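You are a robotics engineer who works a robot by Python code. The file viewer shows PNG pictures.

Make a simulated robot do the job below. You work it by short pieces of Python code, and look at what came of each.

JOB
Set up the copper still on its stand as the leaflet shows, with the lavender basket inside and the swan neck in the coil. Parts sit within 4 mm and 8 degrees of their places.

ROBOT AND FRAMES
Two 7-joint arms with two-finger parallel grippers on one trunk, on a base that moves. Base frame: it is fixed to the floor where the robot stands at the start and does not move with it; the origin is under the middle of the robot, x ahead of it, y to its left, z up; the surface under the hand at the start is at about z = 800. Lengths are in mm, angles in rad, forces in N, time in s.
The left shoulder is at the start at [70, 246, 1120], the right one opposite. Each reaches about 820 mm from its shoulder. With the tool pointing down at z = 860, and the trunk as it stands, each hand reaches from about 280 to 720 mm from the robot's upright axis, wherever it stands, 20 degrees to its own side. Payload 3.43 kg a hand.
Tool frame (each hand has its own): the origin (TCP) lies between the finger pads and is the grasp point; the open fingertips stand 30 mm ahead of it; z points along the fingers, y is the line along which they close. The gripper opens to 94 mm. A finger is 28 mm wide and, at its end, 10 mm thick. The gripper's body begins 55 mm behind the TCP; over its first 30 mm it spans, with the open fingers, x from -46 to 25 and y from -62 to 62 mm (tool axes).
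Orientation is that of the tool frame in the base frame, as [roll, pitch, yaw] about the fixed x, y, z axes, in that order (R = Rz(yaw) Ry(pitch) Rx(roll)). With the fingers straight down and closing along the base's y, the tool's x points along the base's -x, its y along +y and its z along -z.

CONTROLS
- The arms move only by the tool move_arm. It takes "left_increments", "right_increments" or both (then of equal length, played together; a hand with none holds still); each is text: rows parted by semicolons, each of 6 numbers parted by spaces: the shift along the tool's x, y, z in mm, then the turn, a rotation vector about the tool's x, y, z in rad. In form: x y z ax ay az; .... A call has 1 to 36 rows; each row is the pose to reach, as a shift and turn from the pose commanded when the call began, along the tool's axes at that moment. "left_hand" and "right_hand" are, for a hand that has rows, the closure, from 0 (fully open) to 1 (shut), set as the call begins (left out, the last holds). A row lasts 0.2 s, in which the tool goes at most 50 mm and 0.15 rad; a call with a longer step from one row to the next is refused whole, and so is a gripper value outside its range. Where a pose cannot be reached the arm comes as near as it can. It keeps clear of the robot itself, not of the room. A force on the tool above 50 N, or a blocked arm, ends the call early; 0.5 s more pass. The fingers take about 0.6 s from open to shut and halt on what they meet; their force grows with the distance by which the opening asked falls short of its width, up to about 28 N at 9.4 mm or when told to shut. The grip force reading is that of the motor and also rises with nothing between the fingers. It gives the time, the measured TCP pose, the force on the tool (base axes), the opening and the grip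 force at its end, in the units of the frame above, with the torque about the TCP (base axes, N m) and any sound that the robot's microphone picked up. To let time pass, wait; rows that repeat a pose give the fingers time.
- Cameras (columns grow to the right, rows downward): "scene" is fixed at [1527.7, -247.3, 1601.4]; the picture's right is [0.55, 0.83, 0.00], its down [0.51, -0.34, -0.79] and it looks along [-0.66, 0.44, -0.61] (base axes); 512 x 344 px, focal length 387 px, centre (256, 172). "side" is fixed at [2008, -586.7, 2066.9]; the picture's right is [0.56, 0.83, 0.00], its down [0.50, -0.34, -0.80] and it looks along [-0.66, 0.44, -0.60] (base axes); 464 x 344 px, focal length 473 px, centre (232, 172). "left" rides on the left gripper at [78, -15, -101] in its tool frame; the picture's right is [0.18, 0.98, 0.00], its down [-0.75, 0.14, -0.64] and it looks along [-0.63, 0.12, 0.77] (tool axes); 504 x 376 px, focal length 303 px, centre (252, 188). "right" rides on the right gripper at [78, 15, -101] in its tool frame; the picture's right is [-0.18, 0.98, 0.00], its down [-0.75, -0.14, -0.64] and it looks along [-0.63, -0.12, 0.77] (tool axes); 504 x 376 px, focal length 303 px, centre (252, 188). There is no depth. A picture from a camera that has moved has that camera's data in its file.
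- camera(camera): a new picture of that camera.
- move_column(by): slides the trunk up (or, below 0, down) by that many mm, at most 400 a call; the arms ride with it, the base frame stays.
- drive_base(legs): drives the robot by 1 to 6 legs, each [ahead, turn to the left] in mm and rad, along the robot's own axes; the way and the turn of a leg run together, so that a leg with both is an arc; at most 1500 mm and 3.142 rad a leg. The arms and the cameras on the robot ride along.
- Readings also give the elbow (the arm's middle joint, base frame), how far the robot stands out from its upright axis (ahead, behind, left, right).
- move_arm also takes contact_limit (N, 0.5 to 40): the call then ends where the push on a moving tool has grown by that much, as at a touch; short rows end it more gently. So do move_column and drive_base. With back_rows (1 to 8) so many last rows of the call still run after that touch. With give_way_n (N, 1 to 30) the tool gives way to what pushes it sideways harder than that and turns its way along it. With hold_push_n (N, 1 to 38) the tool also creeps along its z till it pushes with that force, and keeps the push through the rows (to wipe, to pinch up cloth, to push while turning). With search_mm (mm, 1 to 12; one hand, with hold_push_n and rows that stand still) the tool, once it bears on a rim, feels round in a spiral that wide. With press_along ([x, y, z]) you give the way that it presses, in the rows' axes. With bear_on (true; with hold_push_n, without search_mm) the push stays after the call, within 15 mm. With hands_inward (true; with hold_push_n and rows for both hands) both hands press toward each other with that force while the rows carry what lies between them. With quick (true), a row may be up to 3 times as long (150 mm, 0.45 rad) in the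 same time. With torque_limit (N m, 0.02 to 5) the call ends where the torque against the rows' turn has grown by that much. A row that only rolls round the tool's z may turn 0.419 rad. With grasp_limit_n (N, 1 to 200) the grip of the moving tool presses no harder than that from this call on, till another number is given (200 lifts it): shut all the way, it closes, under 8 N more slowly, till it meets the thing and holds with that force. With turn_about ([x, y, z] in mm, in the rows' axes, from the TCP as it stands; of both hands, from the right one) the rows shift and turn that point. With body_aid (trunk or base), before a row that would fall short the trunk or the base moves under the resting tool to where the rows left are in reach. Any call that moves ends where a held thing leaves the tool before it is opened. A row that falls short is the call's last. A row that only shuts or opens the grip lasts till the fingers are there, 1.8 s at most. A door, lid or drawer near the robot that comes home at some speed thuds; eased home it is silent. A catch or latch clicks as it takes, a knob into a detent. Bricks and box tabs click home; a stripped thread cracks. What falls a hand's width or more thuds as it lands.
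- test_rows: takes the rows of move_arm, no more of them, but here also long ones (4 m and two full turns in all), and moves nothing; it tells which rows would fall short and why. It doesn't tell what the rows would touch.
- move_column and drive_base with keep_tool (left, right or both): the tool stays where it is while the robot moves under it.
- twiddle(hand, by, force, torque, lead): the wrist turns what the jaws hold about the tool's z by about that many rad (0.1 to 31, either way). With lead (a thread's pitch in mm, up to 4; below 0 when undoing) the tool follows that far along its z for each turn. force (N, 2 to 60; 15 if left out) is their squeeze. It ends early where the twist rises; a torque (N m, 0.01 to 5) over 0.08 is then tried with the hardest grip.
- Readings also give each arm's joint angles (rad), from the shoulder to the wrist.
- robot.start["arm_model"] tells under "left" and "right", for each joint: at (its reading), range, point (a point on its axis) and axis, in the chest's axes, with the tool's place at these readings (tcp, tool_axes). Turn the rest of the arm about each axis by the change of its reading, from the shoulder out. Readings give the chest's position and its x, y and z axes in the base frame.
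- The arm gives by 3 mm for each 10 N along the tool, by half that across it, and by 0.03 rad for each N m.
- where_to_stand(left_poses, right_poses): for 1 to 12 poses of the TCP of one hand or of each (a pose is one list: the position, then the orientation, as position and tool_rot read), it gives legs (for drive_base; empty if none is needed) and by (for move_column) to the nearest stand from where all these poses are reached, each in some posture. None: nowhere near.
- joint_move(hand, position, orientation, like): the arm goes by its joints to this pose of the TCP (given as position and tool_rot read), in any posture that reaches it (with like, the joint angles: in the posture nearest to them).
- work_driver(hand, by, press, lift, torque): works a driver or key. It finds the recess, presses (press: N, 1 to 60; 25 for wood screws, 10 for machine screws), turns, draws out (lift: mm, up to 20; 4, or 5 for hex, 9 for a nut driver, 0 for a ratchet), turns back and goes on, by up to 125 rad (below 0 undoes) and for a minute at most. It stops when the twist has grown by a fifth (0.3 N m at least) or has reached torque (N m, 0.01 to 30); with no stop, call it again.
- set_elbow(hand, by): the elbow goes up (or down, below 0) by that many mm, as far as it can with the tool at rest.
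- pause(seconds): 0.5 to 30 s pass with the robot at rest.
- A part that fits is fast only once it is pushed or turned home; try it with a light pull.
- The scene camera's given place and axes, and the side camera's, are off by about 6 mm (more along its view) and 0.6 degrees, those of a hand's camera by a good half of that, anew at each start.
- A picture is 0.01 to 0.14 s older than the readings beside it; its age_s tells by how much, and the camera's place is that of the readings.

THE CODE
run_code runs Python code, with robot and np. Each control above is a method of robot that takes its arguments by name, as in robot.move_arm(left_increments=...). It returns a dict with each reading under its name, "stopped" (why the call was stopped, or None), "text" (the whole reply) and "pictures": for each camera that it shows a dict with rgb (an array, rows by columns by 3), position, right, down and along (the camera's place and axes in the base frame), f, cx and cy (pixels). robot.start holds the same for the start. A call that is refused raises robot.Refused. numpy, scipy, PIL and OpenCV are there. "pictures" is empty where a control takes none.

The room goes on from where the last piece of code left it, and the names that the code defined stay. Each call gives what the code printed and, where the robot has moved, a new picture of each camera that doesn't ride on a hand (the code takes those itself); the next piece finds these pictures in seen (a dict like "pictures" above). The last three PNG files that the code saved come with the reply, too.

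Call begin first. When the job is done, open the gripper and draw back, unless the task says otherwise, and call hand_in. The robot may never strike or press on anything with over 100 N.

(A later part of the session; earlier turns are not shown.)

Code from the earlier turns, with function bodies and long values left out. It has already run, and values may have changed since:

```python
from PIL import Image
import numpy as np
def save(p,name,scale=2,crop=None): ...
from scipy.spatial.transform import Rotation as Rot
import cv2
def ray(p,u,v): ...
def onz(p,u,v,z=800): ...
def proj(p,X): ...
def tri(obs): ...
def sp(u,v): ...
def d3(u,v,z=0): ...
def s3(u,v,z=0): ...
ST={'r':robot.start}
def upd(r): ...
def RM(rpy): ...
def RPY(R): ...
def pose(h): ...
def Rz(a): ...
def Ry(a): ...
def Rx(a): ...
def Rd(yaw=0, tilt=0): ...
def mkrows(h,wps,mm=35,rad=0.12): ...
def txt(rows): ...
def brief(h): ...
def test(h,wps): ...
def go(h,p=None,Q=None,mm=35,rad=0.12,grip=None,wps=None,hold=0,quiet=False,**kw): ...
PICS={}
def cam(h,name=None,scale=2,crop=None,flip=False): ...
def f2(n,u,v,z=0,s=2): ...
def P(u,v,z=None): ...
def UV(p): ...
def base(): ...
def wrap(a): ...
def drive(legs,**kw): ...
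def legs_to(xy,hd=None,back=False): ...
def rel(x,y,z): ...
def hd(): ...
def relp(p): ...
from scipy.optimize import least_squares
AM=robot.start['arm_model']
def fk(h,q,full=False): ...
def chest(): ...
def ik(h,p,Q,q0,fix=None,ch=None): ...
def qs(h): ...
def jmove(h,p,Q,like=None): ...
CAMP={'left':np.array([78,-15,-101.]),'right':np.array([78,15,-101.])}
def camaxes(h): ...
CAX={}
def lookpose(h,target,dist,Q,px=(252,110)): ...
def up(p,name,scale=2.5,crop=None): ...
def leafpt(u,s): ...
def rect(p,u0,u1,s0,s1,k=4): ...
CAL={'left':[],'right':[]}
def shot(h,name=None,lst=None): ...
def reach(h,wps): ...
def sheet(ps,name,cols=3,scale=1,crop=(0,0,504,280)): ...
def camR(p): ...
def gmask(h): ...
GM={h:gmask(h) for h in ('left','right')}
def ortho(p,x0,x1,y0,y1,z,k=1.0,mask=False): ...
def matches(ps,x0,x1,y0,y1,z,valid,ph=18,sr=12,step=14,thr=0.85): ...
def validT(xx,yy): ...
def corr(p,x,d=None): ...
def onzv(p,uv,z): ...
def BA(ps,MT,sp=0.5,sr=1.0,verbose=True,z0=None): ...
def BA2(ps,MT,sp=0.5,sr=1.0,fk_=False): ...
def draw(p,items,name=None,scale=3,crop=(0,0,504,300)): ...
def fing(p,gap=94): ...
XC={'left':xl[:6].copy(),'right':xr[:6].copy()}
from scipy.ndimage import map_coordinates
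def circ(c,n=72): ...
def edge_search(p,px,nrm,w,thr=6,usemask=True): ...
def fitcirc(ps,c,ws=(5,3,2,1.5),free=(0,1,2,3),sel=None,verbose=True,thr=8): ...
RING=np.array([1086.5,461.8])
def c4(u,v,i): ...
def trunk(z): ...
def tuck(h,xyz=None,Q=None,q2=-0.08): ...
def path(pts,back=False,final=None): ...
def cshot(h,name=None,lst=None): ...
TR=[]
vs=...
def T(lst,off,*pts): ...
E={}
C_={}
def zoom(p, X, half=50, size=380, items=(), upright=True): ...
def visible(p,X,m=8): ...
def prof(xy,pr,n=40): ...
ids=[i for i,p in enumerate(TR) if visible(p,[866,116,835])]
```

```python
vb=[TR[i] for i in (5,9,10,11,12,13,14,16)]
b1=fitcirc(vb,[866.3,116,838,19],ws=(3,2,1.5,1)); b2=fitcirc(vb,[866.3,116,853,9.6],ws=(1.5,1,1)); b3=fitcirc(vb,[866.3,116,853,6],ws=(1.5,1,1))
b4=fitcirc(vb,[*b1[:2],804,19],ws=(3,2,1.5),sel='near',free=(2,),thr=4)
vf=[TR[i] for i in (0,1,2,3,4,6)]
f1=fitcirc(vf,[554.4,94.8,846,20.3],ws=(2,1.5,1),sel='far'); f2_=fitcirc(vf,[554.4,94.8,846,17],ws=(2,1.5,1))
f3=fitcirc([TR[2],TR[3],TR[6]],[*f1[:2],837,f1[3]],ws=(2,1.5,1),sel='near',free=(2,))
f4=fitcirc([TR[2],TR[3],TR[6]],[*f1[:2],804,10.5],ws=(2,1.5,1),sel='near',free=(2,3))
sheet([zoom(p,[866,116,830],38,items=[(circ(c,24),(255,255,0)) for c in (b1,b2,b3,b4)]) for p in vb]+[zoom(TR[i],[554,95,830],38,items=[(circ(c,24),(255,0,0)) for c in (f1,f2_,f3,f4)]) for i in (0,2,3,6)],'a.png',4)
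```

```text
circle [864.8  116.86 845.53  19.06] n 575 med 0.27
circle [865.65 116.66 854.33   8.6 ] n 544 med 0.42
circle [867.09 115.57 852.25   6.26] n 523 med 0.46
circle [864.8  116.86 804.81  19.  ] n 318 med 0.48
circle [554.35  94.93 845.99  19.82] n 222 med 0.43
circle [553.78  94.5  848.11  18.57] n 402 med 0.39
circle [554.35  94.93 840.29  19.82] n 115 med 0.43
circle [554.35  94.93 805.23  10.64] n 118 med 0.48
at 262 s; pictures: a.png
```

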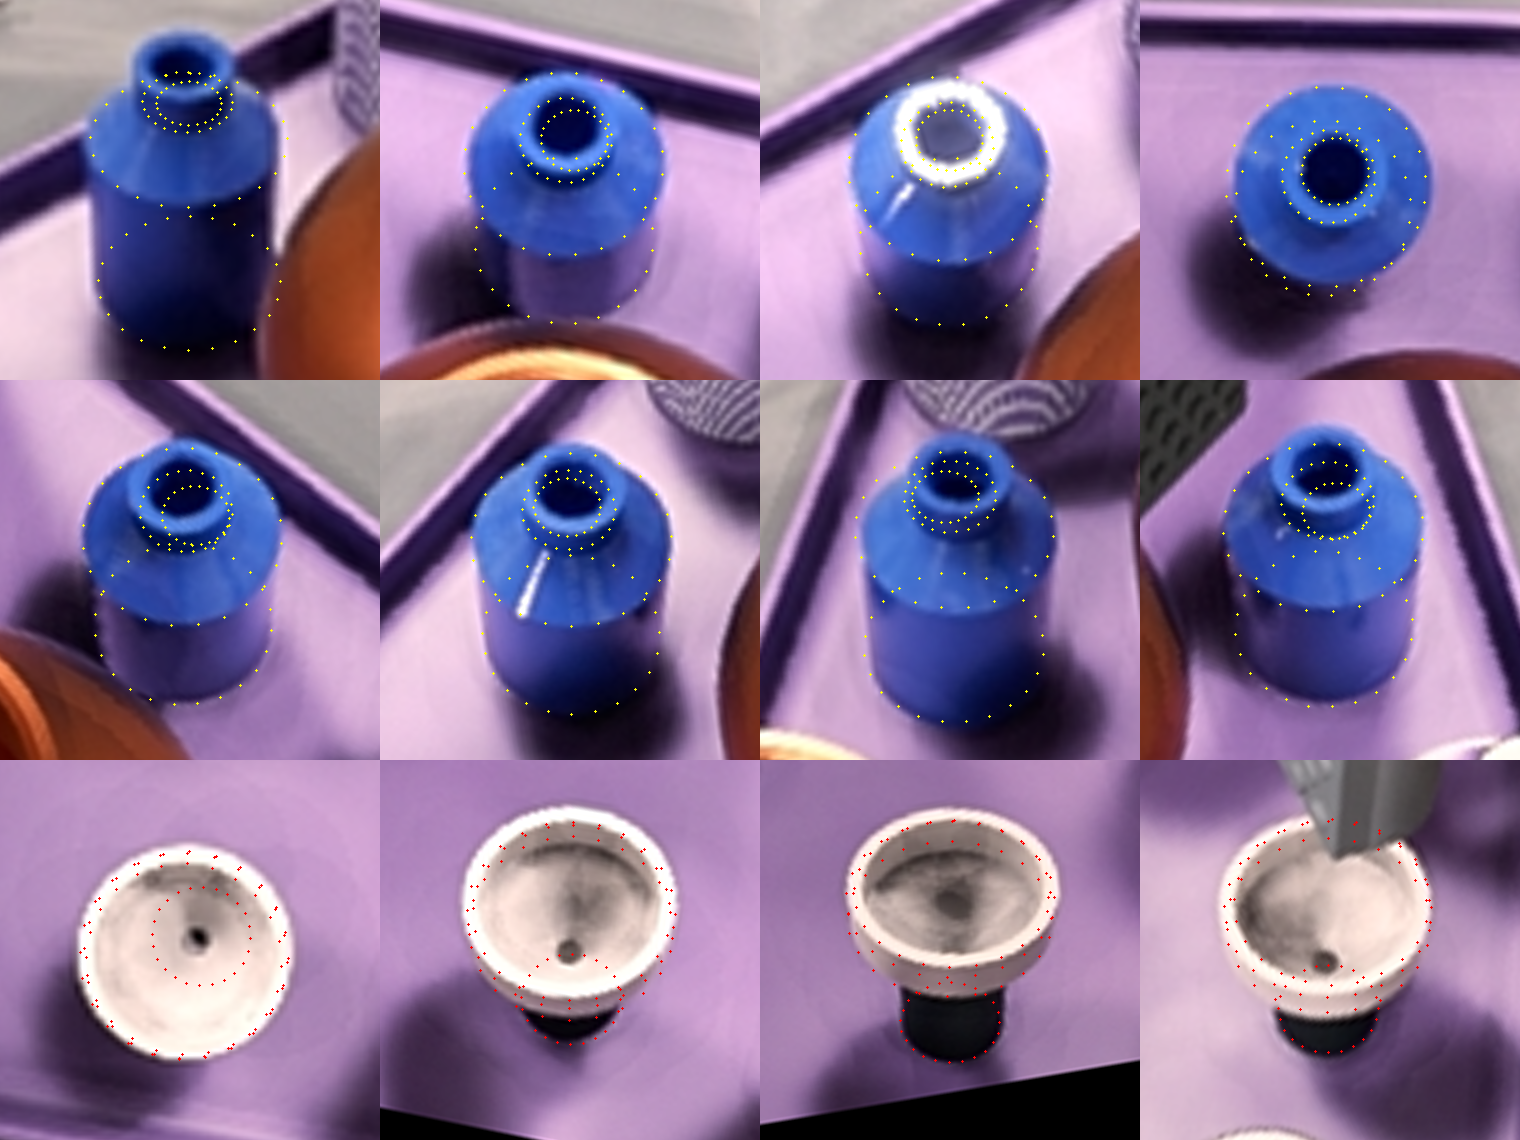

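```python
b2=fitcirc(vb,[864.8,116.9,861,9.4],ws=(1.5,1,1)); b3=fitcirc(vb,[864.8,116.9,861,6],ws=(1.5,1,1))
f1=fitcirc(vf,[553.8,94.6,850,20.2],ws=(2,1.5,1),sel='far'); f2_=fitcirc(vf,[553.8,94.6,850,17],ws=(1.5,1,1))
f3=fitcirc([TR[2],TR[3],TR[6]],[*f1[:2],840,f1[3]],ws=(2,1.5,1),sel='near',free=(2,))
def vis(X): return [p for p in TR if visible(p,X,25)]
t1=fitcirc(vis([545,169,870]),[544.5,169,873,17],ws=(2,1.5,1))
cu1=fitcirc(vis([649,17,885]),[649,17,888,28.5],ws=(2,1.5,1),sel='far'); cu2=fitcirc(vis([649,17,885]),[649,17,888,25],ws=(2,1.5,1),sel='near')
co1=fitcirc(vis([566,19.5,927]),[565.5,19.7,929,9.5],ws=(2,1.5,1),sel='far'); co2=fitcirc(vis([566,19.5,927]),[565.5,19.7,929,7],ws=(2,1.5,1),sel='near')
red=(255,255,0)
sheet([zoom(p,[866,116,830],38,items=[(circ(c,24),red) for c in (b1,b2,b3,b4)]) for p in vb[::2]]+[zoom(TR[i],[554,95,830],38,items=[(circ(c,24),(255,0,0)) for c in (f1,f2_,f3)]) for i in (0,2,3,6)]
 +[zoom(TR[i],[649,17,860],55,items=[(circ(c,24),(0,255,0)) for c in (cu1,cu2)]) for i in (2,4,5,6)]+[zoom(TR[i],[566,19,880],65,items=[(circ(c,24),(0,255,0)) for c in (co1,co2)]) for i in (0,2,3,4)],'a.png',4)
```

```text
circle [863.39 116.78 863.42   8.43] n 556 med 0.36
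circle [864.82 116.97 862.71   6.18] n 576 med 0.3
circle [555.28  94.75 848.5   20.05] n 225 med 0.36
circle [553.74  94.65 848.67  18.22] n 384 med 0.35
circle [555.28  94.75 839.33  20.05] n 117 med 0.49
circle [545.41 169.13 869.82  16.87] n 413 med 0.36
circle [648.14  17.23 886.91  27.94] n 172 med 0.27
circle [650.19  17.19 886.    26.12] n 181 med 0.33
circle [565.61  19.69 928.17   8.86] n 148 med 0.28
circle [566.35  19.46 926.03   7.68] n 151 med 0.26
at 262 s; pictures: a.png
```

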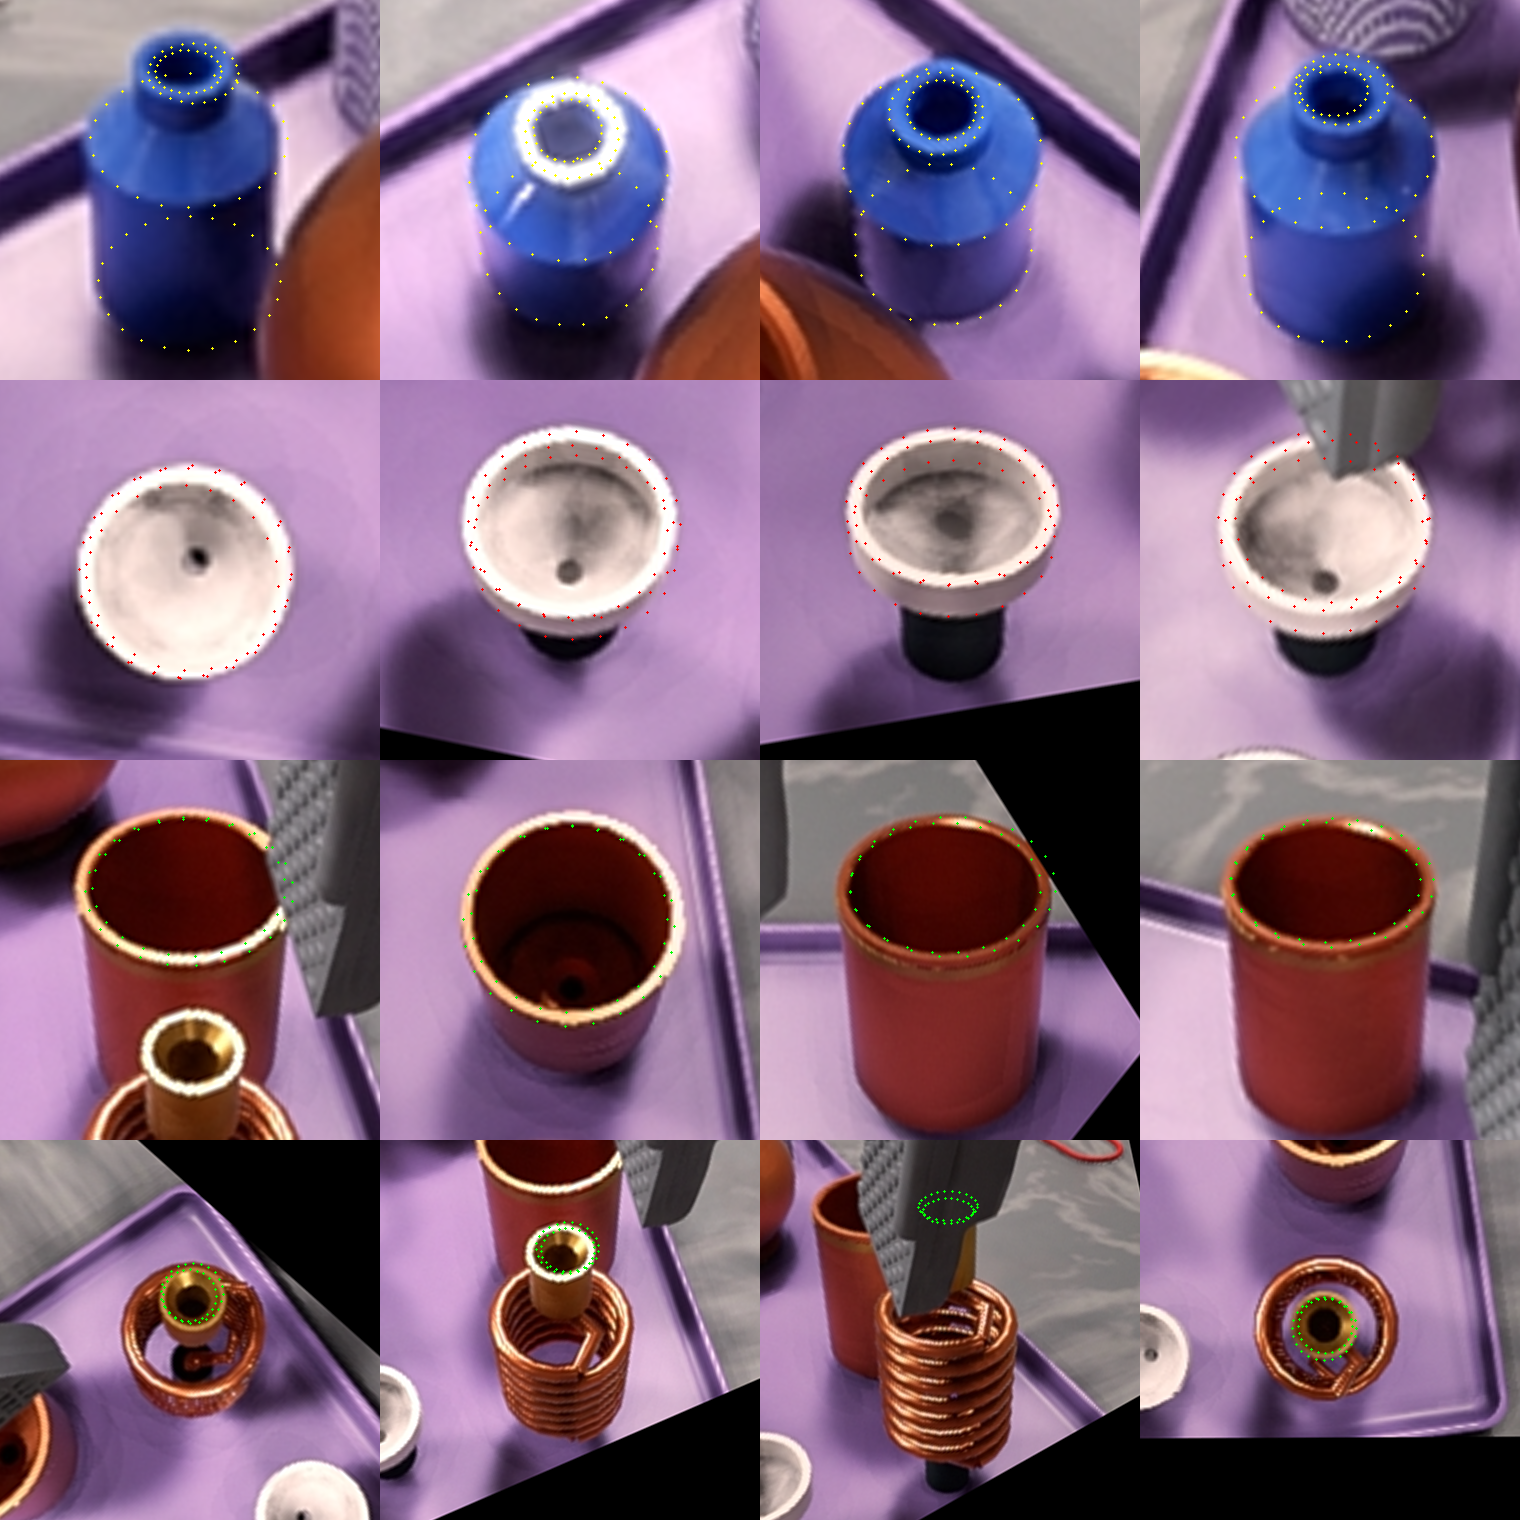

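```python
def Rs(yaw,tilt): return Rd(yaw,90-tilt)@Rz(180)
def chest_at(uv,hdg,z): return np.r_[P(*uv),z],Rz(hdg)
rng=np.random.default_rng(0)
def postures(h,p,Q,ch=None,n=40,show=6):
    rg=np.array(AM[h]['range']); out=[]; c,C=ch or chest()
    for i in range(n):
        q,e=ik(h,p,Q,rng.uniform(rg[:,0],rg[:,1]),ch=(c,C))
        if e<0.5:
            m=np.min(np.minimum(q-rg[:,0],rg[:,1]-q)); el=fk(h,q,1)[2][3]; out.append((m,q,el))
    out.sort(key=lambda t:-t[0])
    for m,q,el in out[:show]: print(round(m,2),q,'elbow',el+[0,0,c[2]])
    return out
print('funnel right'); postures('right',P(65,441,840),Rs(8,15),chest_at((-470,260),8,1200))
print('ring right'); postures('right',np.r_[RING,900],Rs(-70,15),chest_at((700,-400),-82,1200))
print('ring left'); postures('left',np.r_[RING,850],Rs(-75,22),chest_at((420,-400),-82,1200))
go('left',P(300,560,1120),Rd(-26,0))
```

```text
funnel right
0.66 [ 0.53  0.84  1.82  1.85 -1.04  1.19  1.47] elbow [ 184.17 -442.27 1017.75]
0.66 [ 0.76  0.85  1.54  1.85 -1.01  1.3   1.56] elbow [ 215.9  -445.3  1045.85]
0.66 [ 0.91  0.84  1.37  1.85 -0.99  1.36  1.61] elbow [ 235.03 -443.3  1063.61]
0.66 [ 0.99  0.83  1.27  1.85 -0.97  1.4   1.65] elbow [ 246.23 -440.69 1074.3 ]
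0.66 [ 1.37  0.66  0.8   1.85 -0.87  1.57  1.85] elbow [ 302.73 -407.27 1132.53]
0.11 [ 0.51  0.83  1.84  1.85  2.75 -1.19 -1.03] elbow [ 181.64 -441.69 1015.57]
ring right
0.68 [ 0.73  0.58  1.73  1.83 -0.85  1.2   1.23] elbow [ 246.   -380.25 1011.06]
0.68 [ 0.83  0.59  1.62  1.83 -0.83  1.24  1.29] elbow [ 261.27 -382.26 1028.11]
0.68 [ 1.48  0.4   0.9   1.83 -0.65  1.48  1.75] elbow [ 343.07 -337.05 1157.62]
0.68 [ 1.6   0.29  0.76  1.83 -0.58  1.51  1.87] elbow [ 353.41 -310.59 1188.13]
0.68 [ 1.6   0.3   0.77  1.83 -0.58  1.51  1.87] elbow [ 353.03 -311.98 1186.72]
0.53 [ 1.74  0.12  0.59  1.83 -0.47  1.53  2.06] elbow [ 359.07 -265.84 1225.47]
ring left
0.63 [ 0.58  0.95  1.86  1.89 -0.77  1.2   1.39] elbow [ 182.63  465.2  1045.14]
0.63 [ 0.67  0.96  1.76  1.89 -0.76  1.22  1.43] elbow [ 192.03  467.12 1055.33]
0.63 [ 1.72  0.53  0.45  1.89 -0.51  1.47  2.14] elbow [ 327.38  381.18 1212.05]
0.63 [ 1.31  0.89  1.01  1.89 -0.68  1.37  1.74] elbow [ 260.94  454.95 1132.3 ]
0.29 [ 1.86  0.04  0.09  1.89 -2.57 -1.45  0.31] elbow [ 355.58  255.   1254.53]
0.25 [ 0.21  0.81  2.32  1.89 -0.79  1.06  1.17] elbow [134.14 441.24 993.89]
left t 265.0 p [784.4, 10.3, 1119.3] rot [3.138, -0.001, 2.685] F [-0.5, -0.1, 0.9] T [-0.02, 0.01, 0.0] gap 94.1 gf 0.0 stopped None
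  >> ["left joints allow a turn about the tool's z of: [4.887, -2.793]", 'stops so far: 4']
at 265 s; pictures: scene, side
```

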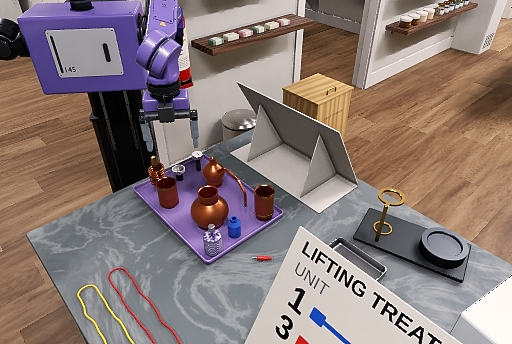

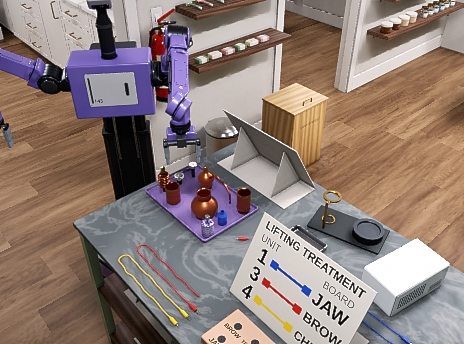

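```python
def jpath(h,q1,q0=None,n=7):
    q0=qs(h) if q0 is None else q0; c,C=chest()
    for t in np.linspace(0,1,n):
        a,B,pts=fk(h,q0+(q1-q0)*t,1); w=C@a+c; el=C@pts[3]+c
        print(f'{t:.2f} tcp rel',relp(w),'uv',UV(w),'z-axis',B[:,2],'elbow z',el[2].round())
QS={'right':np.array([1.6,0.5,0.7,1.8,-0.7,1.5,1.9]),'left':np.array([1.6,0.5,0.7,1.8,-0.7,1.5,1.9])}
pp,Q=rel(680,-200,1080),Rs(hd(),10)
q,e=ik('right',pp,Q,QS['right']); print(qs('right'),q,e); jpath('right',q)
```

```text
[ 2.96  0.96  0.28  1.82 -0.42 -1.78  0.92] [ 1.98  0.72  0.84  1.82 -0.24  1.08  1.77] 0.0007419625210257964
0.00 tcp rel [ 451.14 -384.28 1153.16] uv [-174.77 1030.15] z-axis [ 0.  0. -1.] elbow z 1358.0
0.17 tcp rel [ 503.77 -298.8  1134.05] uv [-83.04 989.37] z-axis [ 0.17  0.3  -0.94] elbow z 1357.0
0.33 tcp rel [ 557.22 -227.95 1130.33] uv [  1.09 961.13] z-axis [ 0.37  0.52 -0.77] elbow z 1350.0
0.50 tcp rel [ 607.69 -180.98 1133.63] uv [ 69.28 950.91] z-axis [ 0.58  0.61 -0.55] elbow z 1338.0
0.67 tcp rel [ 650.1  -162.72 1132.81] uv [114.58 959.82] z-axis [ 0.78  0.53 -0.33] elbow z 1320.0
0.83 tcp rel [ 677.21 -171.77 1117.06] uv [131.83 982.61] z-axis [ 0.93  0.32 -0.2 ] elbow z 1296.0
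1.00 tcp rel [ 680.03 -200.01 1079.95] uv [ 118.2  1007.49] z-axis [ 0.98  0.   -0.17] elbow z 1267.0
at 265 s; pictures: none, as the robot has not moved
```

```python
jmove('right',pp,Q,q)
tgt=pose('right')[0]-pose('right')[1][:,2]*70
Q=Rd(hd()-90,58); p_=lookpose('left',tgt+[0,0,20],400,Q); print(relp(p_),reach('left',[(p_,Q)]))
```

```text
right t 268.6 p [666.0, -461.7, 1079.4] rot [-3.129, -1.393, -0.471] F [-0.5, -0.4, 0.6] T [-0.02, 0.02, -0.02] gap 94.0 gf 0.1 stopped None
  >> ['stops so far: 4']
[1.97, 0.728, 0.852, 1.819, -0.239, 1.079, 1.765] [ 293.56 -420.85 1267.9 ] [711.0, 272.0, 337.0, 502.0]
[ 593.9    68.58 1172.  ] (True, 'every row is in reach')
at 269 s; pictures: scene, side
```

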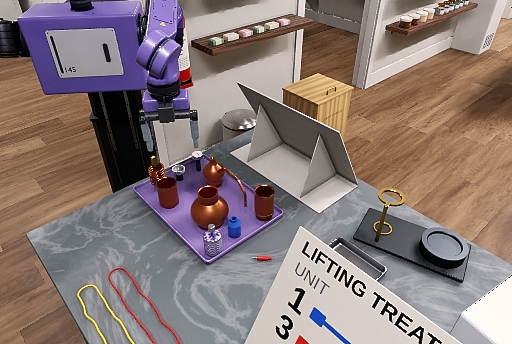

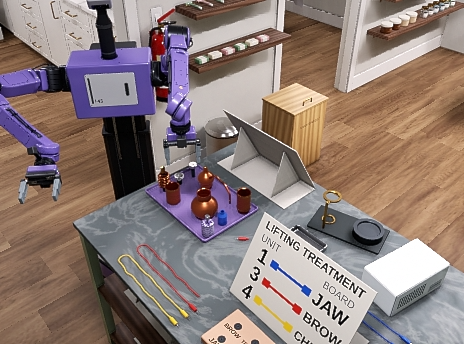

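```python
Q=Rd(hd()-90,70); p_=lookpose('left',tgt+[0,0,20],400,Q); print(relp(p_),reach('left',[(p_,Q)]))
go('left',p_,Q,hold=2)
g=cshot('left','g0')
def toolview(g,h,plane,rng_,k=5,off=0,grid=20):
    p0,Q0=pose(h); (a0,a1),(b0,b1)=rng_; ia,ib=plane
    aa,bb=np.meshgrid(np.arange(a0,a1,1/k),np.arange(b1,b0,-1/k)); X=np.zeros(aa.shape+(3,))+off; X[...,ia]=aa; X[...,ib]=bb
    px=proj(g,(X.reshape(-1,3)@Q0.T+p0)).reshape(aa.shape+(2,)).astype(np.float32)
    im=cv2.remap(np.asarray(g['rgb']).astype(np.uint8),px[...,0]-.5,px[...,1]-.5,cv2.INTER_CUBIC)
    for a in range(int(np.ceil(a0/grid))*grid,a1,grid):
        for b in range(int(np.ceil(b0/grid))*grid,b1,grid): cv2.circle(im,(int((a-a0)*k),int((b1-b)*k)),2,(0,255,0) if a and b else (255,0,0),-1)
        cv2.putText(im,str(a),(int((a-a0)*k)-10,12),0,0.4,(255,255,0))
    for b in range(int(np.ceil(b0/grid))*grid,b1,grid): cv2.putText(im,str(b),(0,int((b1-b)*k)+4),0,0.4,(255,255,0))
    return im
Image.fromarray(toolview(g,'right',(2,0),((-250,50),(-80,130)))).save('a.png')
print(pose('right')[1].T@(g['position']-pose('right')[0]))
```

```text
[ 593.9    75.22 1114.69] (True, 'every row is in reach')
left t 272.4 p [710.8, -176.7, 1115.0] rot [3.137, 1.222, 1.111] F [0.8, -0.7, -0.5] T [0.0, -0.01, 0.03] gap 94.1 gf 0.1 stopped None
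  >> ["left joints allow a turn about the tool's z of: [2.443, -4.712]", 'stops so far: 4']
[ -21.18 -389.84  -98.84]
at 272 s; pictures: scene, side, a.png
```

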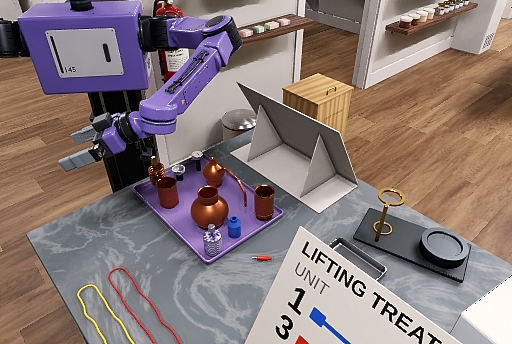

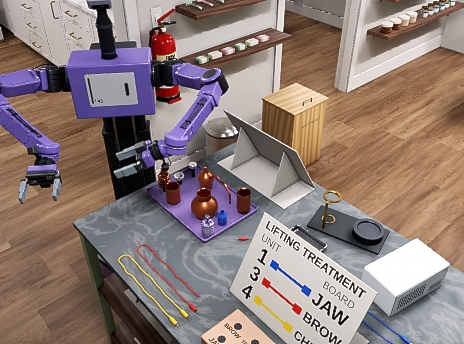

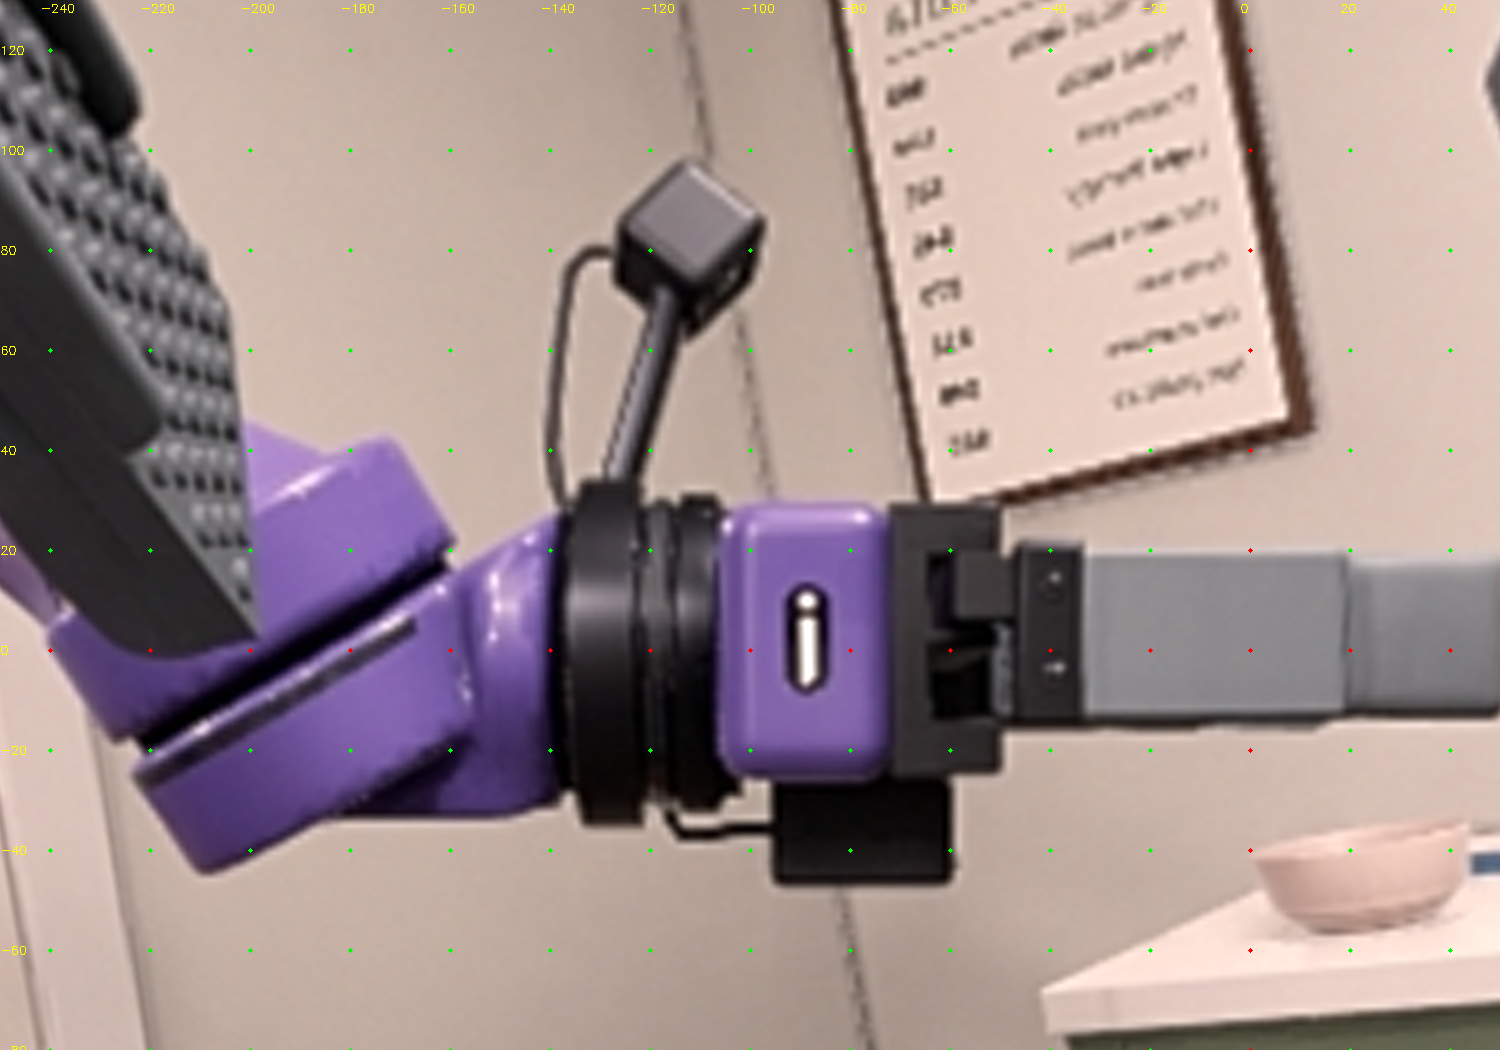

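```python
for h,lst in (('left',CAL['left']+[p['raw'] for p in TR]),('right',CAL['right'])):
    CAMP[h]=np.mean([p['Q'].T@(p['position']-p['tcp']) for p in lst],0)
    CAX[h]=Rot.from_matrix([p['Q'].T@camR(p) for p in lst]).mean().as_matrix()
    d=np.array([p['Q'].T@(p['position']-p['tcp']) for p in lst]); print(h,CAMP[h],d.std(0))
def est_from(p):
    h=p['h']; Qc=camR(p)@CAX[h].T
    Q=Rot.from_matrix([Qc,p['Q']]).mean([0.7,0.3]).as_matrix()
    return 0.7*(p['position']-Q@CAMP[h])+0.3*p['tcp'],Q
EST={}
_pose0=lambda h:(np.array(ST['r'][h+'_position'],float),RM(ST['r'][h+'_tool_rot']))
def shot(h,name=None,lst=None):
    p=robot.camera(camera=h)['pictures'][h]; p=dict(p); p['tcp'],p['Q']=_pose0(h); p['h']=h; p['gap']=ST['r'][h+'_finger_gap']
    p['q']=qs(h); p['base']=base(); p['t']=ST['r']['t']; return p
def cshot(h,name=None,lst=None):
    p=shot(h); a,Q=est_from(p); EST[h]=(ST['r']['t'],a,Q)
    q=dict(p); q['tcp'],q['Q']=a,Q; q['position']=a+Q@CAMP[h]; q['right'],q['down'],q['along']=(Q@CAX[h]).T
    q=corr(q,XC[h]); q['raw']=p
    if name: PICS[name]=q
    if lst is not None: lst.append(q)
    return q
def pose(h):
    if h not in EST or EST[h][0]!=ST['r']['t']: cshot(h)
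    return EST[h][1].copy(),EST[h][2].copy()
def rpose(h):
    a,Q=pose(h); z=Q[:,2]; return a
def feat(p,kind):
    k='_f'+kind
    if k not in p:
        f=cv2.GaussianBlur(np.asarray(p['rgb']).astype(np.float32),(0,0),0.5)
        p[k]={'lum':f.mean(2),'warm':f[...,0]-f[...,2],'green':f[...,1],'blue':f[...,2]-f[...,0],'sat':f.max(2)-f.min(2),'red':f[...,0]-f[...,1]}[kind]
    return p[k]
def edge_pol(p,px,nrm,w,kind,pol,thr):
    ts=np.arange(-w-.5,w+.51,0.125); S_=px[:,None,:]+ts[None,:,None]*nrm[:,None,:]
    v=map_coordinates(feat(p,kind),[S_[...,1]-.5,S_[...,0]-.5],order=1,mode='nearest')
    g=pol*(v[:,8:]-v[:,:-8]); t2=ts[4:-4]; j=(g*np.exp(-0.5*(t2/(1.5*w))**2)).argmax(1)
    ok=(g[np.arange(len(j)),j]>thr)&(j>0)&(j<len(t2)-1); H,W=p['rgb'].shape[:2]
    ok&=(px[:,0]>3)&(px[:,0]<W-3)&(px[:,1]>3)&(px[:,1]<H-3)
    if 'h' in p:
        M=p.get('mask',GM[p['h']]); ok&=M[np.clip(px[:,1].astype(int),0,H-1),np.clip(px[:,0].astype(int),0,W-1)]>0
    return px+t2[j][:,None]*nrm,ok
def fitc(ps,c,kind='lum',pol=1,ws=(3,2,1.5),free=(0,1,2,3),sel=None,verbose=True,thr=5,name=''):
    # pol=+1: the feature rises going outward
    c=np.array(c,float); free=list(free)
    for w in ws:
        obs=[]
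        for p in ps:
            X=circ(c); px=proj(p,X); t=np.roll(px,-1,0)-np.roll(px,1,0); n=np.stack([t[:,1],-t[:,0]],1); n/=np.linalg.norm(n,axis=1)[:,None]
            n*=np.sign(((px-px.mean(0))*n).sum(1))[:,None]
            e,ok=edge_pol(p,px,n,w,kind,pol,thr)
            if sel:
                d=p['position'][:2]-c[:2]; d/=np.linalg.norm(d); s=((X[:,:2]-c[:2])/c[3])@d
                ok&=(s>-0.2) if sel=='near' else (s<0.2)
            obs.append((p,e,n,ok))
        def res(x):
            cc=c.copy(); cc[free]=x; X=circ(cc)
            return np.concatenate([((proj(p,X)-e)*n).sum(1)[ok] for p,e,n,ok in obs])
        s=least_squares(res,c[free],loss='cauchy',f_scale=0.5); c[free]=s.x
    if verbose: print(name,'circle',c,'n',len(s.fun),'med',np.median(abs(s.fun)).round(2))
    return c
O={}
O['bottle_hole']=fitc(vb,[864.8,116.9,863,6],name='bottle hole',ws=(1.5,1))
O['funnel']=fitc(vf,[554,94.7,848.6,20.5],'green',-1,sel='far',name='funnel out',ws=(2,1.5))
fitc(vf,[554,94.7,848.6,17.5],'green',1,name='funnel in',ws=(2,1.5))
O['cup']=fitc(vis([649,17,885]),[649,17,886.5,26],name='cup in',ws=(2,1.5)); fitc(vis([649,17,885]),[649,17,886.5,29.5],'warm',-1,sel='far',name='cup out',ws=(2,1.5))
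O['boiler']=fitc(vis([783,85,912]),[783,85,912,23.5],name='boiler in',ws=(2,1.5)); fitc(vis([783,85,912]),[783,85,912,27],'lum',-1,name='boiler out',ws=(2,1.5))
O['column']=fitc(vis([851,225,898]),[851,225,898,23.5],name='col in',ws=(2,1.5)); fitc(vis([851,225,898]),[851,225,898,27],'warm',-1,sel='far',name='col out',ws=(2,1.5))
go('left',wps=[(P(300,520,1100),Rd(-20,0)),(np.r_[864.8,116.9,990],Rd(8,0))])
print(UV(ST['r']['left_elbow']),ST['r']['left_elbow'][2],qs('left'),pose('left')[0])
```

```text
left [  77.84  -14.62 -100.54] [0.88 0.86 0.71]
right [  78.24   15.15 -101.64] [0.89 0.8  0.61]
bottle hole circle [864.78 117.03 863.04   6.19] n 513 med 0.3
funnel out circle [555.67  94.57 847.72  20.38] n 211 med 0.37
funnel in circle [555.53  94.54 847.89  17.3 ] n 348 med 0.42
cup in circle [650.34  17.46 886.13  26.24] n 314 med 0.51
cup out circle [649.28  17.43 887.36  28.66] n 160 med 0.23
boiler in circle [783.65  85.09 912.62  24.46] n 351 med 0.53
boiler out circle [783.61  85.14 913.21  28.1 ] n 265 med 0.42
col in circle [851.09 224.68 898.58  24.54] n 331 med 0.48
col out circle [852.21 225.82 898.17  27.23] n 184 med 0.47
left t 277.4 p [865.4, 117.3, 989.2] rot [3.14, -0.006, -3.005] F [0.9, 0.2, -0.3] T [-0.02, -0.04, -0.04] gap 94.1 gf 0.1 stopped None
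  >> ["left joints allow a turn about the tool's z of: [4.189, -2.618]", 'stops so far: 4']
[113.65 368.3 ] 1334.4 [ 2.2   0.26 -0.15  1.17  0.29 -1.19  0.64] [865.06 118.22 989.31]
at 277 s; pictures: scene, side
```

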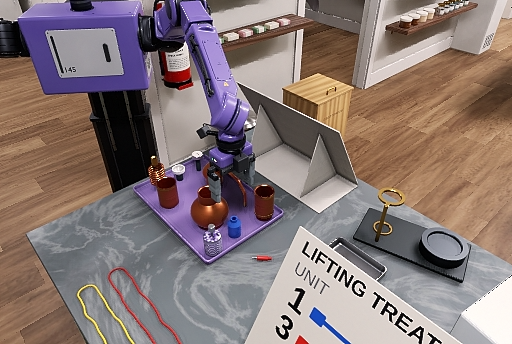

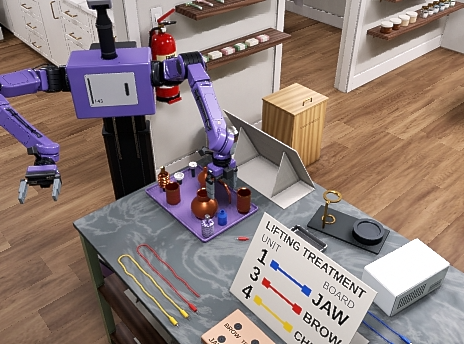

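```python
def gapv(g): return float(np.clip(1-g/94,0,1))
go('left',np.r_[864.8,117,905],Rd(8,0),mm=20,grip=gapv(56),hold=2)
p=cshot('left'); print(pose('left')[0])
draw(p,[(circ(b1,36),(255,255,0)),(circ(O['bottle_hole'],24),(255,255,0)),(fing(p,p['gap']),(0,255,0))],'a.png',2.5);
```

```text
left t 278.9 p [865.8, 114.8, 905.5] rot [3.137, 0.003, -3.006] F [-0.4, -0.3, 0.5] T [-0.02, 0.01, -0.01] gap 56.2 gf 0.0 stopped None
  >> ["left joints allow a turn about the tool's z of: [4.189, -2.618]", 'stops so far: 4']
[865.52 115.14 904.73]
at 279 s; pictures: scene, side, a.png
```

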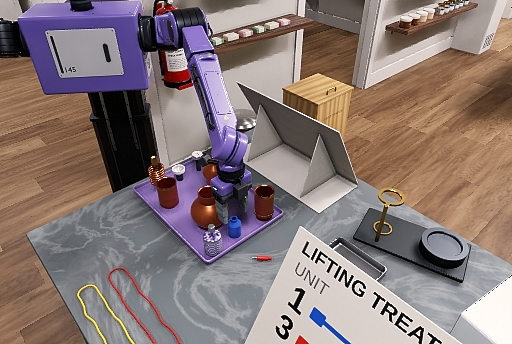

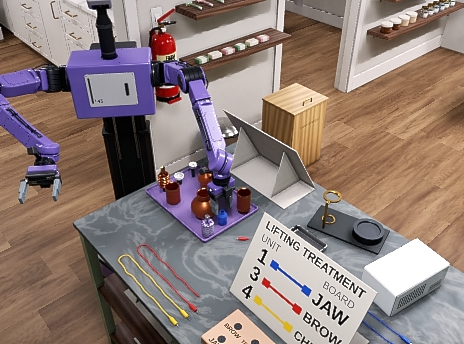

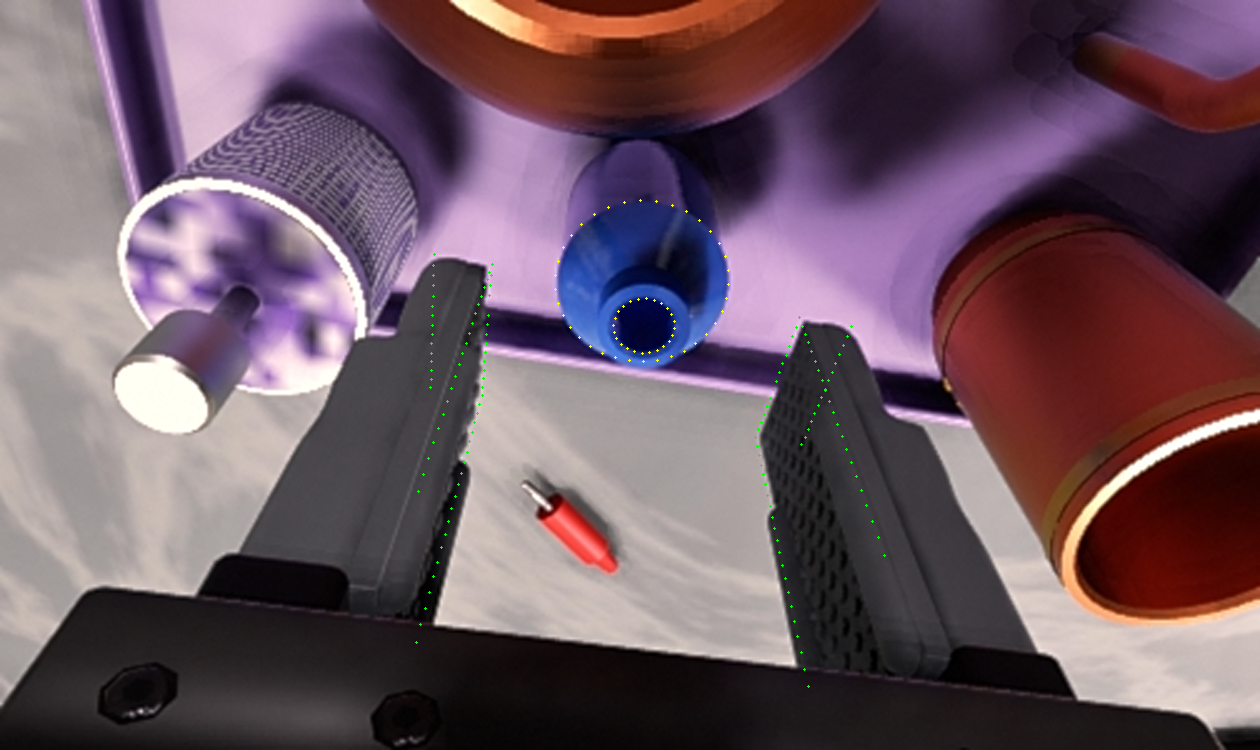

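```python
def grip(h,v,n=2,**kw):
    r=upd(robot.move_arm(**{h+'_increments':'; '.join(['0 0 0 0 0 0']*n),h+'_hand':v},**kw)); brief(h); return r
def nudge(h,d,mm=10,hold=0,**kw):
    p,Q=pose(h); return go(h,p+np.array(d,float),Q,mm=mm,hold=hold,**kw)
r=go('left',np.r_[864.8,117,856],Rd(8,0),mm=10,contact_limit=6)
print(pose('left')[0])
if not r['stopped']:
    grip('left',1.0,n=7,grasp_limit_n=16); G_b=pose('left'); print(G_b[0])
    nudge('left',[0,0,20],hold=3); nudge('left',[0,0,130],mm=25)
    save(cshot('left'),'a.png')
```

```text
left t 281.3 p [864.0, 116.5, 856.6] rot [-3.137, -0.002, -2.998] F [-0.4, 0.2, 0.3] T [0.01, -0.01, 0.02] gap 56.2 gf 0.1 stopped None
  >> ["left joints allow a turn about the tool's z of: [4.014, -2.618]", 'stops so far: 4']
[864.11 116.12 857.15]
left t 283.7 p [863.9, 116.7, 856.1] rot [-3.137, -0.002, -2.998] F [-0.1, -0.4, 0.7] T [0.0, 0.0, -0.02] gap 36.7 gf 16.7 stopped None
  >> ["left joints allow a turn about the tool's z of: [4.014, -2.618]", 'stops so far: 4']
[864.02 116.34 856.74]
left t 285.6 p [863.0, 116.5, 882.1] rot [-3.136, 0.008, -2.998] F [0.9, 0.0, 6.6] T [-0.02, -0.05, -0.03] gap 24.8 gf 15.5 stopped None
  >> ["left joints allow a turn about the tool's z of: [4.189, -2.618]", 'stops so far: 4']
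left t 287.3 p [864.8, 117.1, 1007.1] rot [-3.136, 0.004, -2.996] F [0.2, 1.8, -0.3] T [0.02, 0.02, -0.01] gap 17.7 gf 15.8 stopped None
  >> ["left joints allow a turn about the tool's z of: [4.363, -2.618]", 'stops so far: 4']
at 287 s; pictures: scene, side, a.png
```

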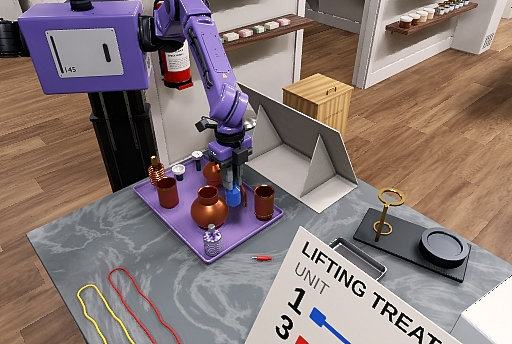

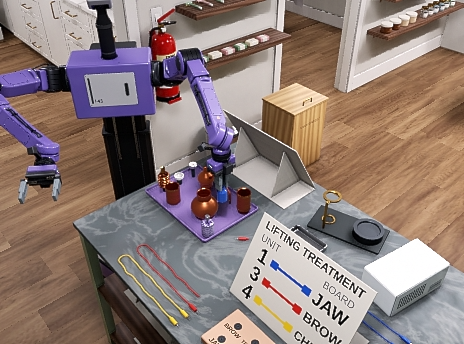

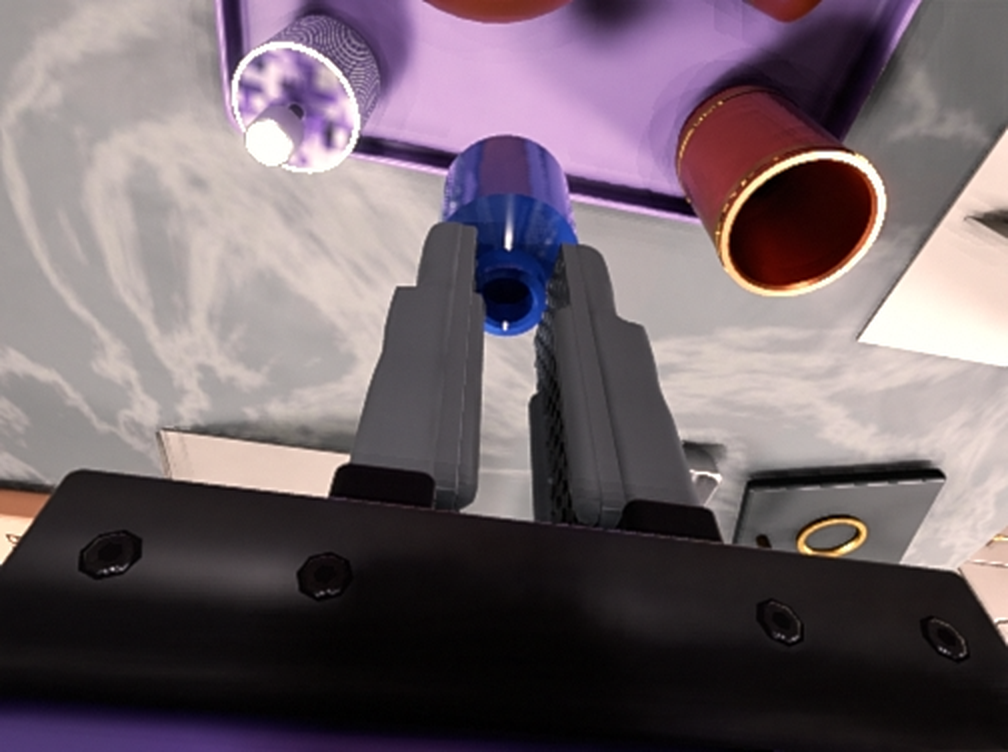

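```python
upd(robot.pause(seconds=1)); brief('left')
p=cshot('left'); a,Q=pose('left'); p['mask']=np.full((376,504),255,np.uint8)
c=fitc([p],[a[0],a[1],a[2]-22,6.19],free=(0,1,2),ws=(4,3,2,1.5)); print(Q.T@(c[:3]-a))
sheet([zoom(p,a+[0,0,-45],45,600,items=[(circ(c,24),red),(circ(c+[0,0,-17.5,12.8],36),red),(circ(c+[0,0,-58,12.8],36),red),(fing(p,p['gap']),(0,255,0))]),zoom(seen['scene'],a+[0,0,-20],90,600)],'a.png',2)
```

```text
left t 288.3 p [865.0, 117.0, 1006.7] rot [-3.138, 0.004, -2.996] F [-0.5, 0.6, -1.2] T [-0.03, -0.02, -0.01] gap 17.7 gf 16.0 stopped None
  >> ['stops so far: 4']
 circle [866.22 117.11 981.74   6.19] n 65 med 0.2
[-0.93 -0.21 25.15]
at 288 s; pictures: scene, side, a.png
```

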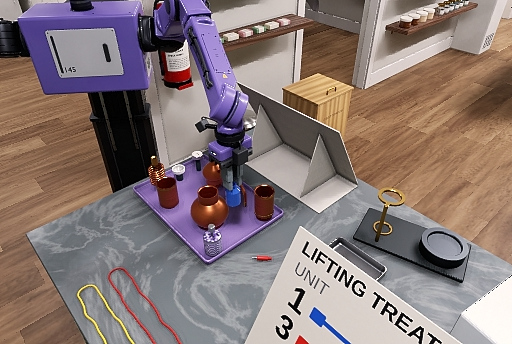

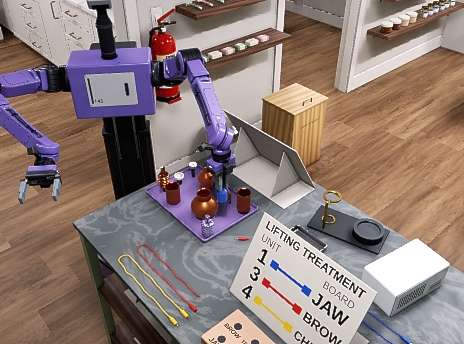

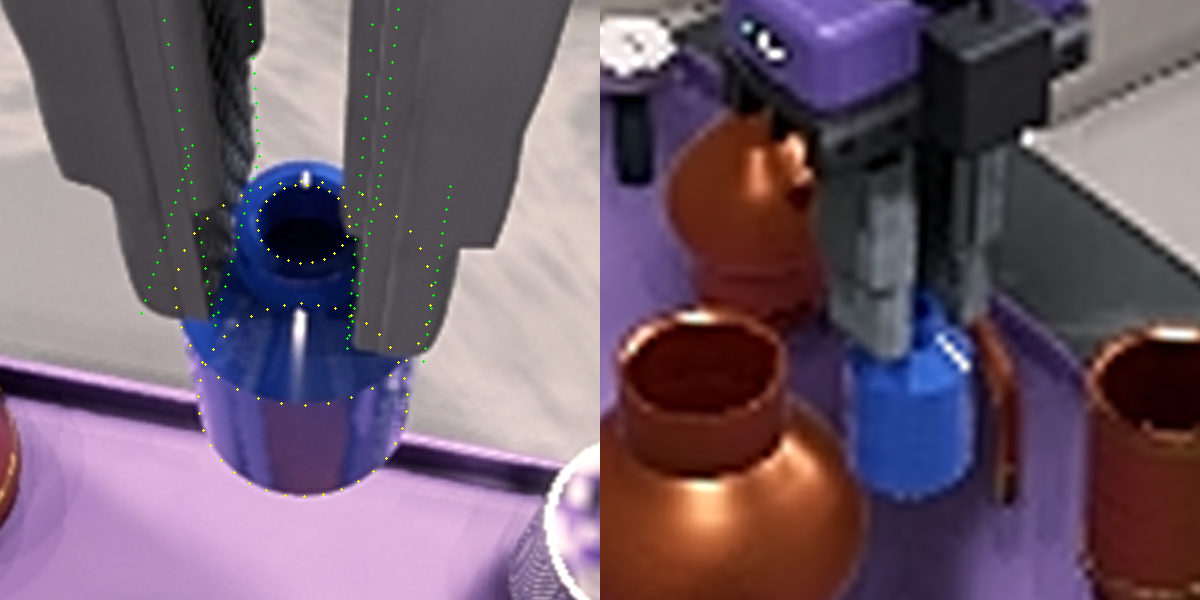

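```python
go('left',np.r_[864,117,896],Rd(8,0),mm=12)
r=nudge('left',[0,0,-14],mm=1.5,contact_limit=2.5); print(pose('left')[0])
```

```text
left t 290.7 p [865.2, 115.8, 895.6] rot [3.14, -0.004, -3.003] F [-0.6, 0.4, -1.1] T [-0.02, -0.01, -0.02] gap 17.7 gf 16.1 stopped None
  >> ["left joints allow a turn about the tool's z of: [4.189, -2.618]", 'stops so far: 4']
left t 292.9 p [863.1, 116.7, 888.7] rot [3.14, -0.004, -3.003] F [0.3, -0.6, -0.3] T [0.03, -0.02, -0.01] gap 17.7 gf 16.3 stopped stopped in row 8 (left hand): the force on the tool changed by as much as was asked; the commanded pose now lies on the row's line, as far along as the tool got
  >> ["left joints allow a turn about the tool's z of: [4.189, -2.618]", 'stops so far: 4', "stopped in row 8 (left hand): the force on the tool changed by as much as was asked; the commanded pose now lies on the row's line, as far along as the tool got"]
[863.77 117.66 888.48]
at 293 s; pictures: scene, side
```

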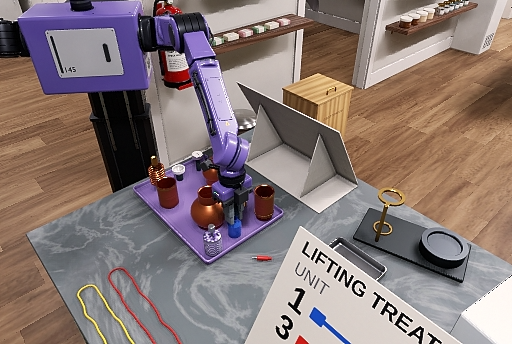

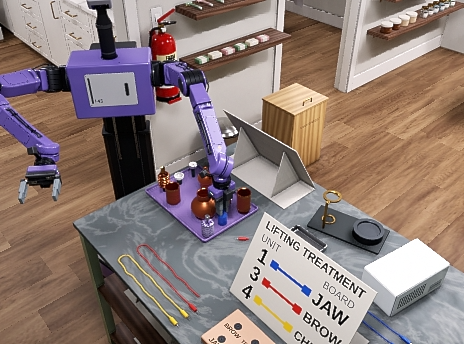

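```python
grip('left',gapv(56),n=5)
p=cshot('left'); p['mask']=np.full((376,504),255,np.uint8)
c=fitc([p],[864.8,117,863,6.19],free=(0,1),ws=(4,3,2,1.5))
r=go('left',np.r_[c[:2],843],Rd(8,0),mm=8,contact_limit=6)
p1=cshot('left')
grip('left',1.0,n=7,grasp_limit_n=16)
p2=cshot('left'); print(pose('left')[0])
for i in range(3):
    nudge('left',[0,0,2],hold=3); print(pose('left')[0])
p3=cshot('left')
sheet([p1,p2,p3],'a.png',3,1.6,(100,60,400,280))
```

```text
left t 294.6 p [863.2, 116.6, 888.5] rot [3.14, -0.004, -3.003] F [-1.0, 0.2, 0.1] T [0.02, -0.01, 0.0] gap 55.3 gf 0.0 stopped None
  >> ["left joints allow a turn about the tool's z of: [4.189, -2.618]", 'stops so far: 4']
 circle [864.29 117.65 863.     6.19] n 72 med 0.14
left t 296.9 p [864.0, 117.3, 842.7] rot [-3.137, 0.002, -3.004] F [-0.4, 0.2, -0.7] T [0.03, 0.01, 0.06] gap 55.3 gf 0.0 stopped None
  >> ["left joints allow a turn about the tool's z of: [4.014, -2.618]", 'stops so far: 4']
left t 299.3 p [864.2, 116.7, 843.2] rot [-3.139, 0.002, -3.004] F [-0.8, 0.6, 0.6] T [0.01, 0.01, 0.0] gap 35.8 gf 14.6 stopped None
  >> ["left joints allow a turn about the tool's z of: [4.014, -2.618]", 'stops so far: 4']
[863.94 117.08 842.43]
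left t 300.2 p [864.6, 116.8, 843.7] rot [-3.137, 0.0, -3.004] F [-0.2, 0.6, 0.3] T [0.04, 0.0, -0.01] gap 35.8 gf 14.7 stopped None
  >> ["left joints allow a turn about the tool's z of: [4.014, -2.618]", 'stops so far: 4']
[864.69 116.32 843.13]
left t 301.1 p [864.3, 115.9, 846.0] rot [-3.137, 0.0, -3.004] F [-0.9, -0.6, 0.2] T [0.0, -0.02, -0.01] gap 35.8 gf 14.3 stopped None
  >> ["left joints allow a turn about the tool's z of: [4.014, -2.618]", 'stops so far: 4']
[864.74 117.06 845.55]
left t 302.0 p [864.6, 117.5, 848.3] rot [-3.137, 0.0, -3.004] F [-0.2, -1.0, -0.3] T [0.03, 0.03, 0.0] gap 35.8 gf 14.6 stopped None
  >> ["left joints allow a turn about the tool's z of: [4.014, -2.618]", 'stops so far: 4']
[864.4  116.23 848.49]
at 302 s; pictures: scene, side, a.png
```

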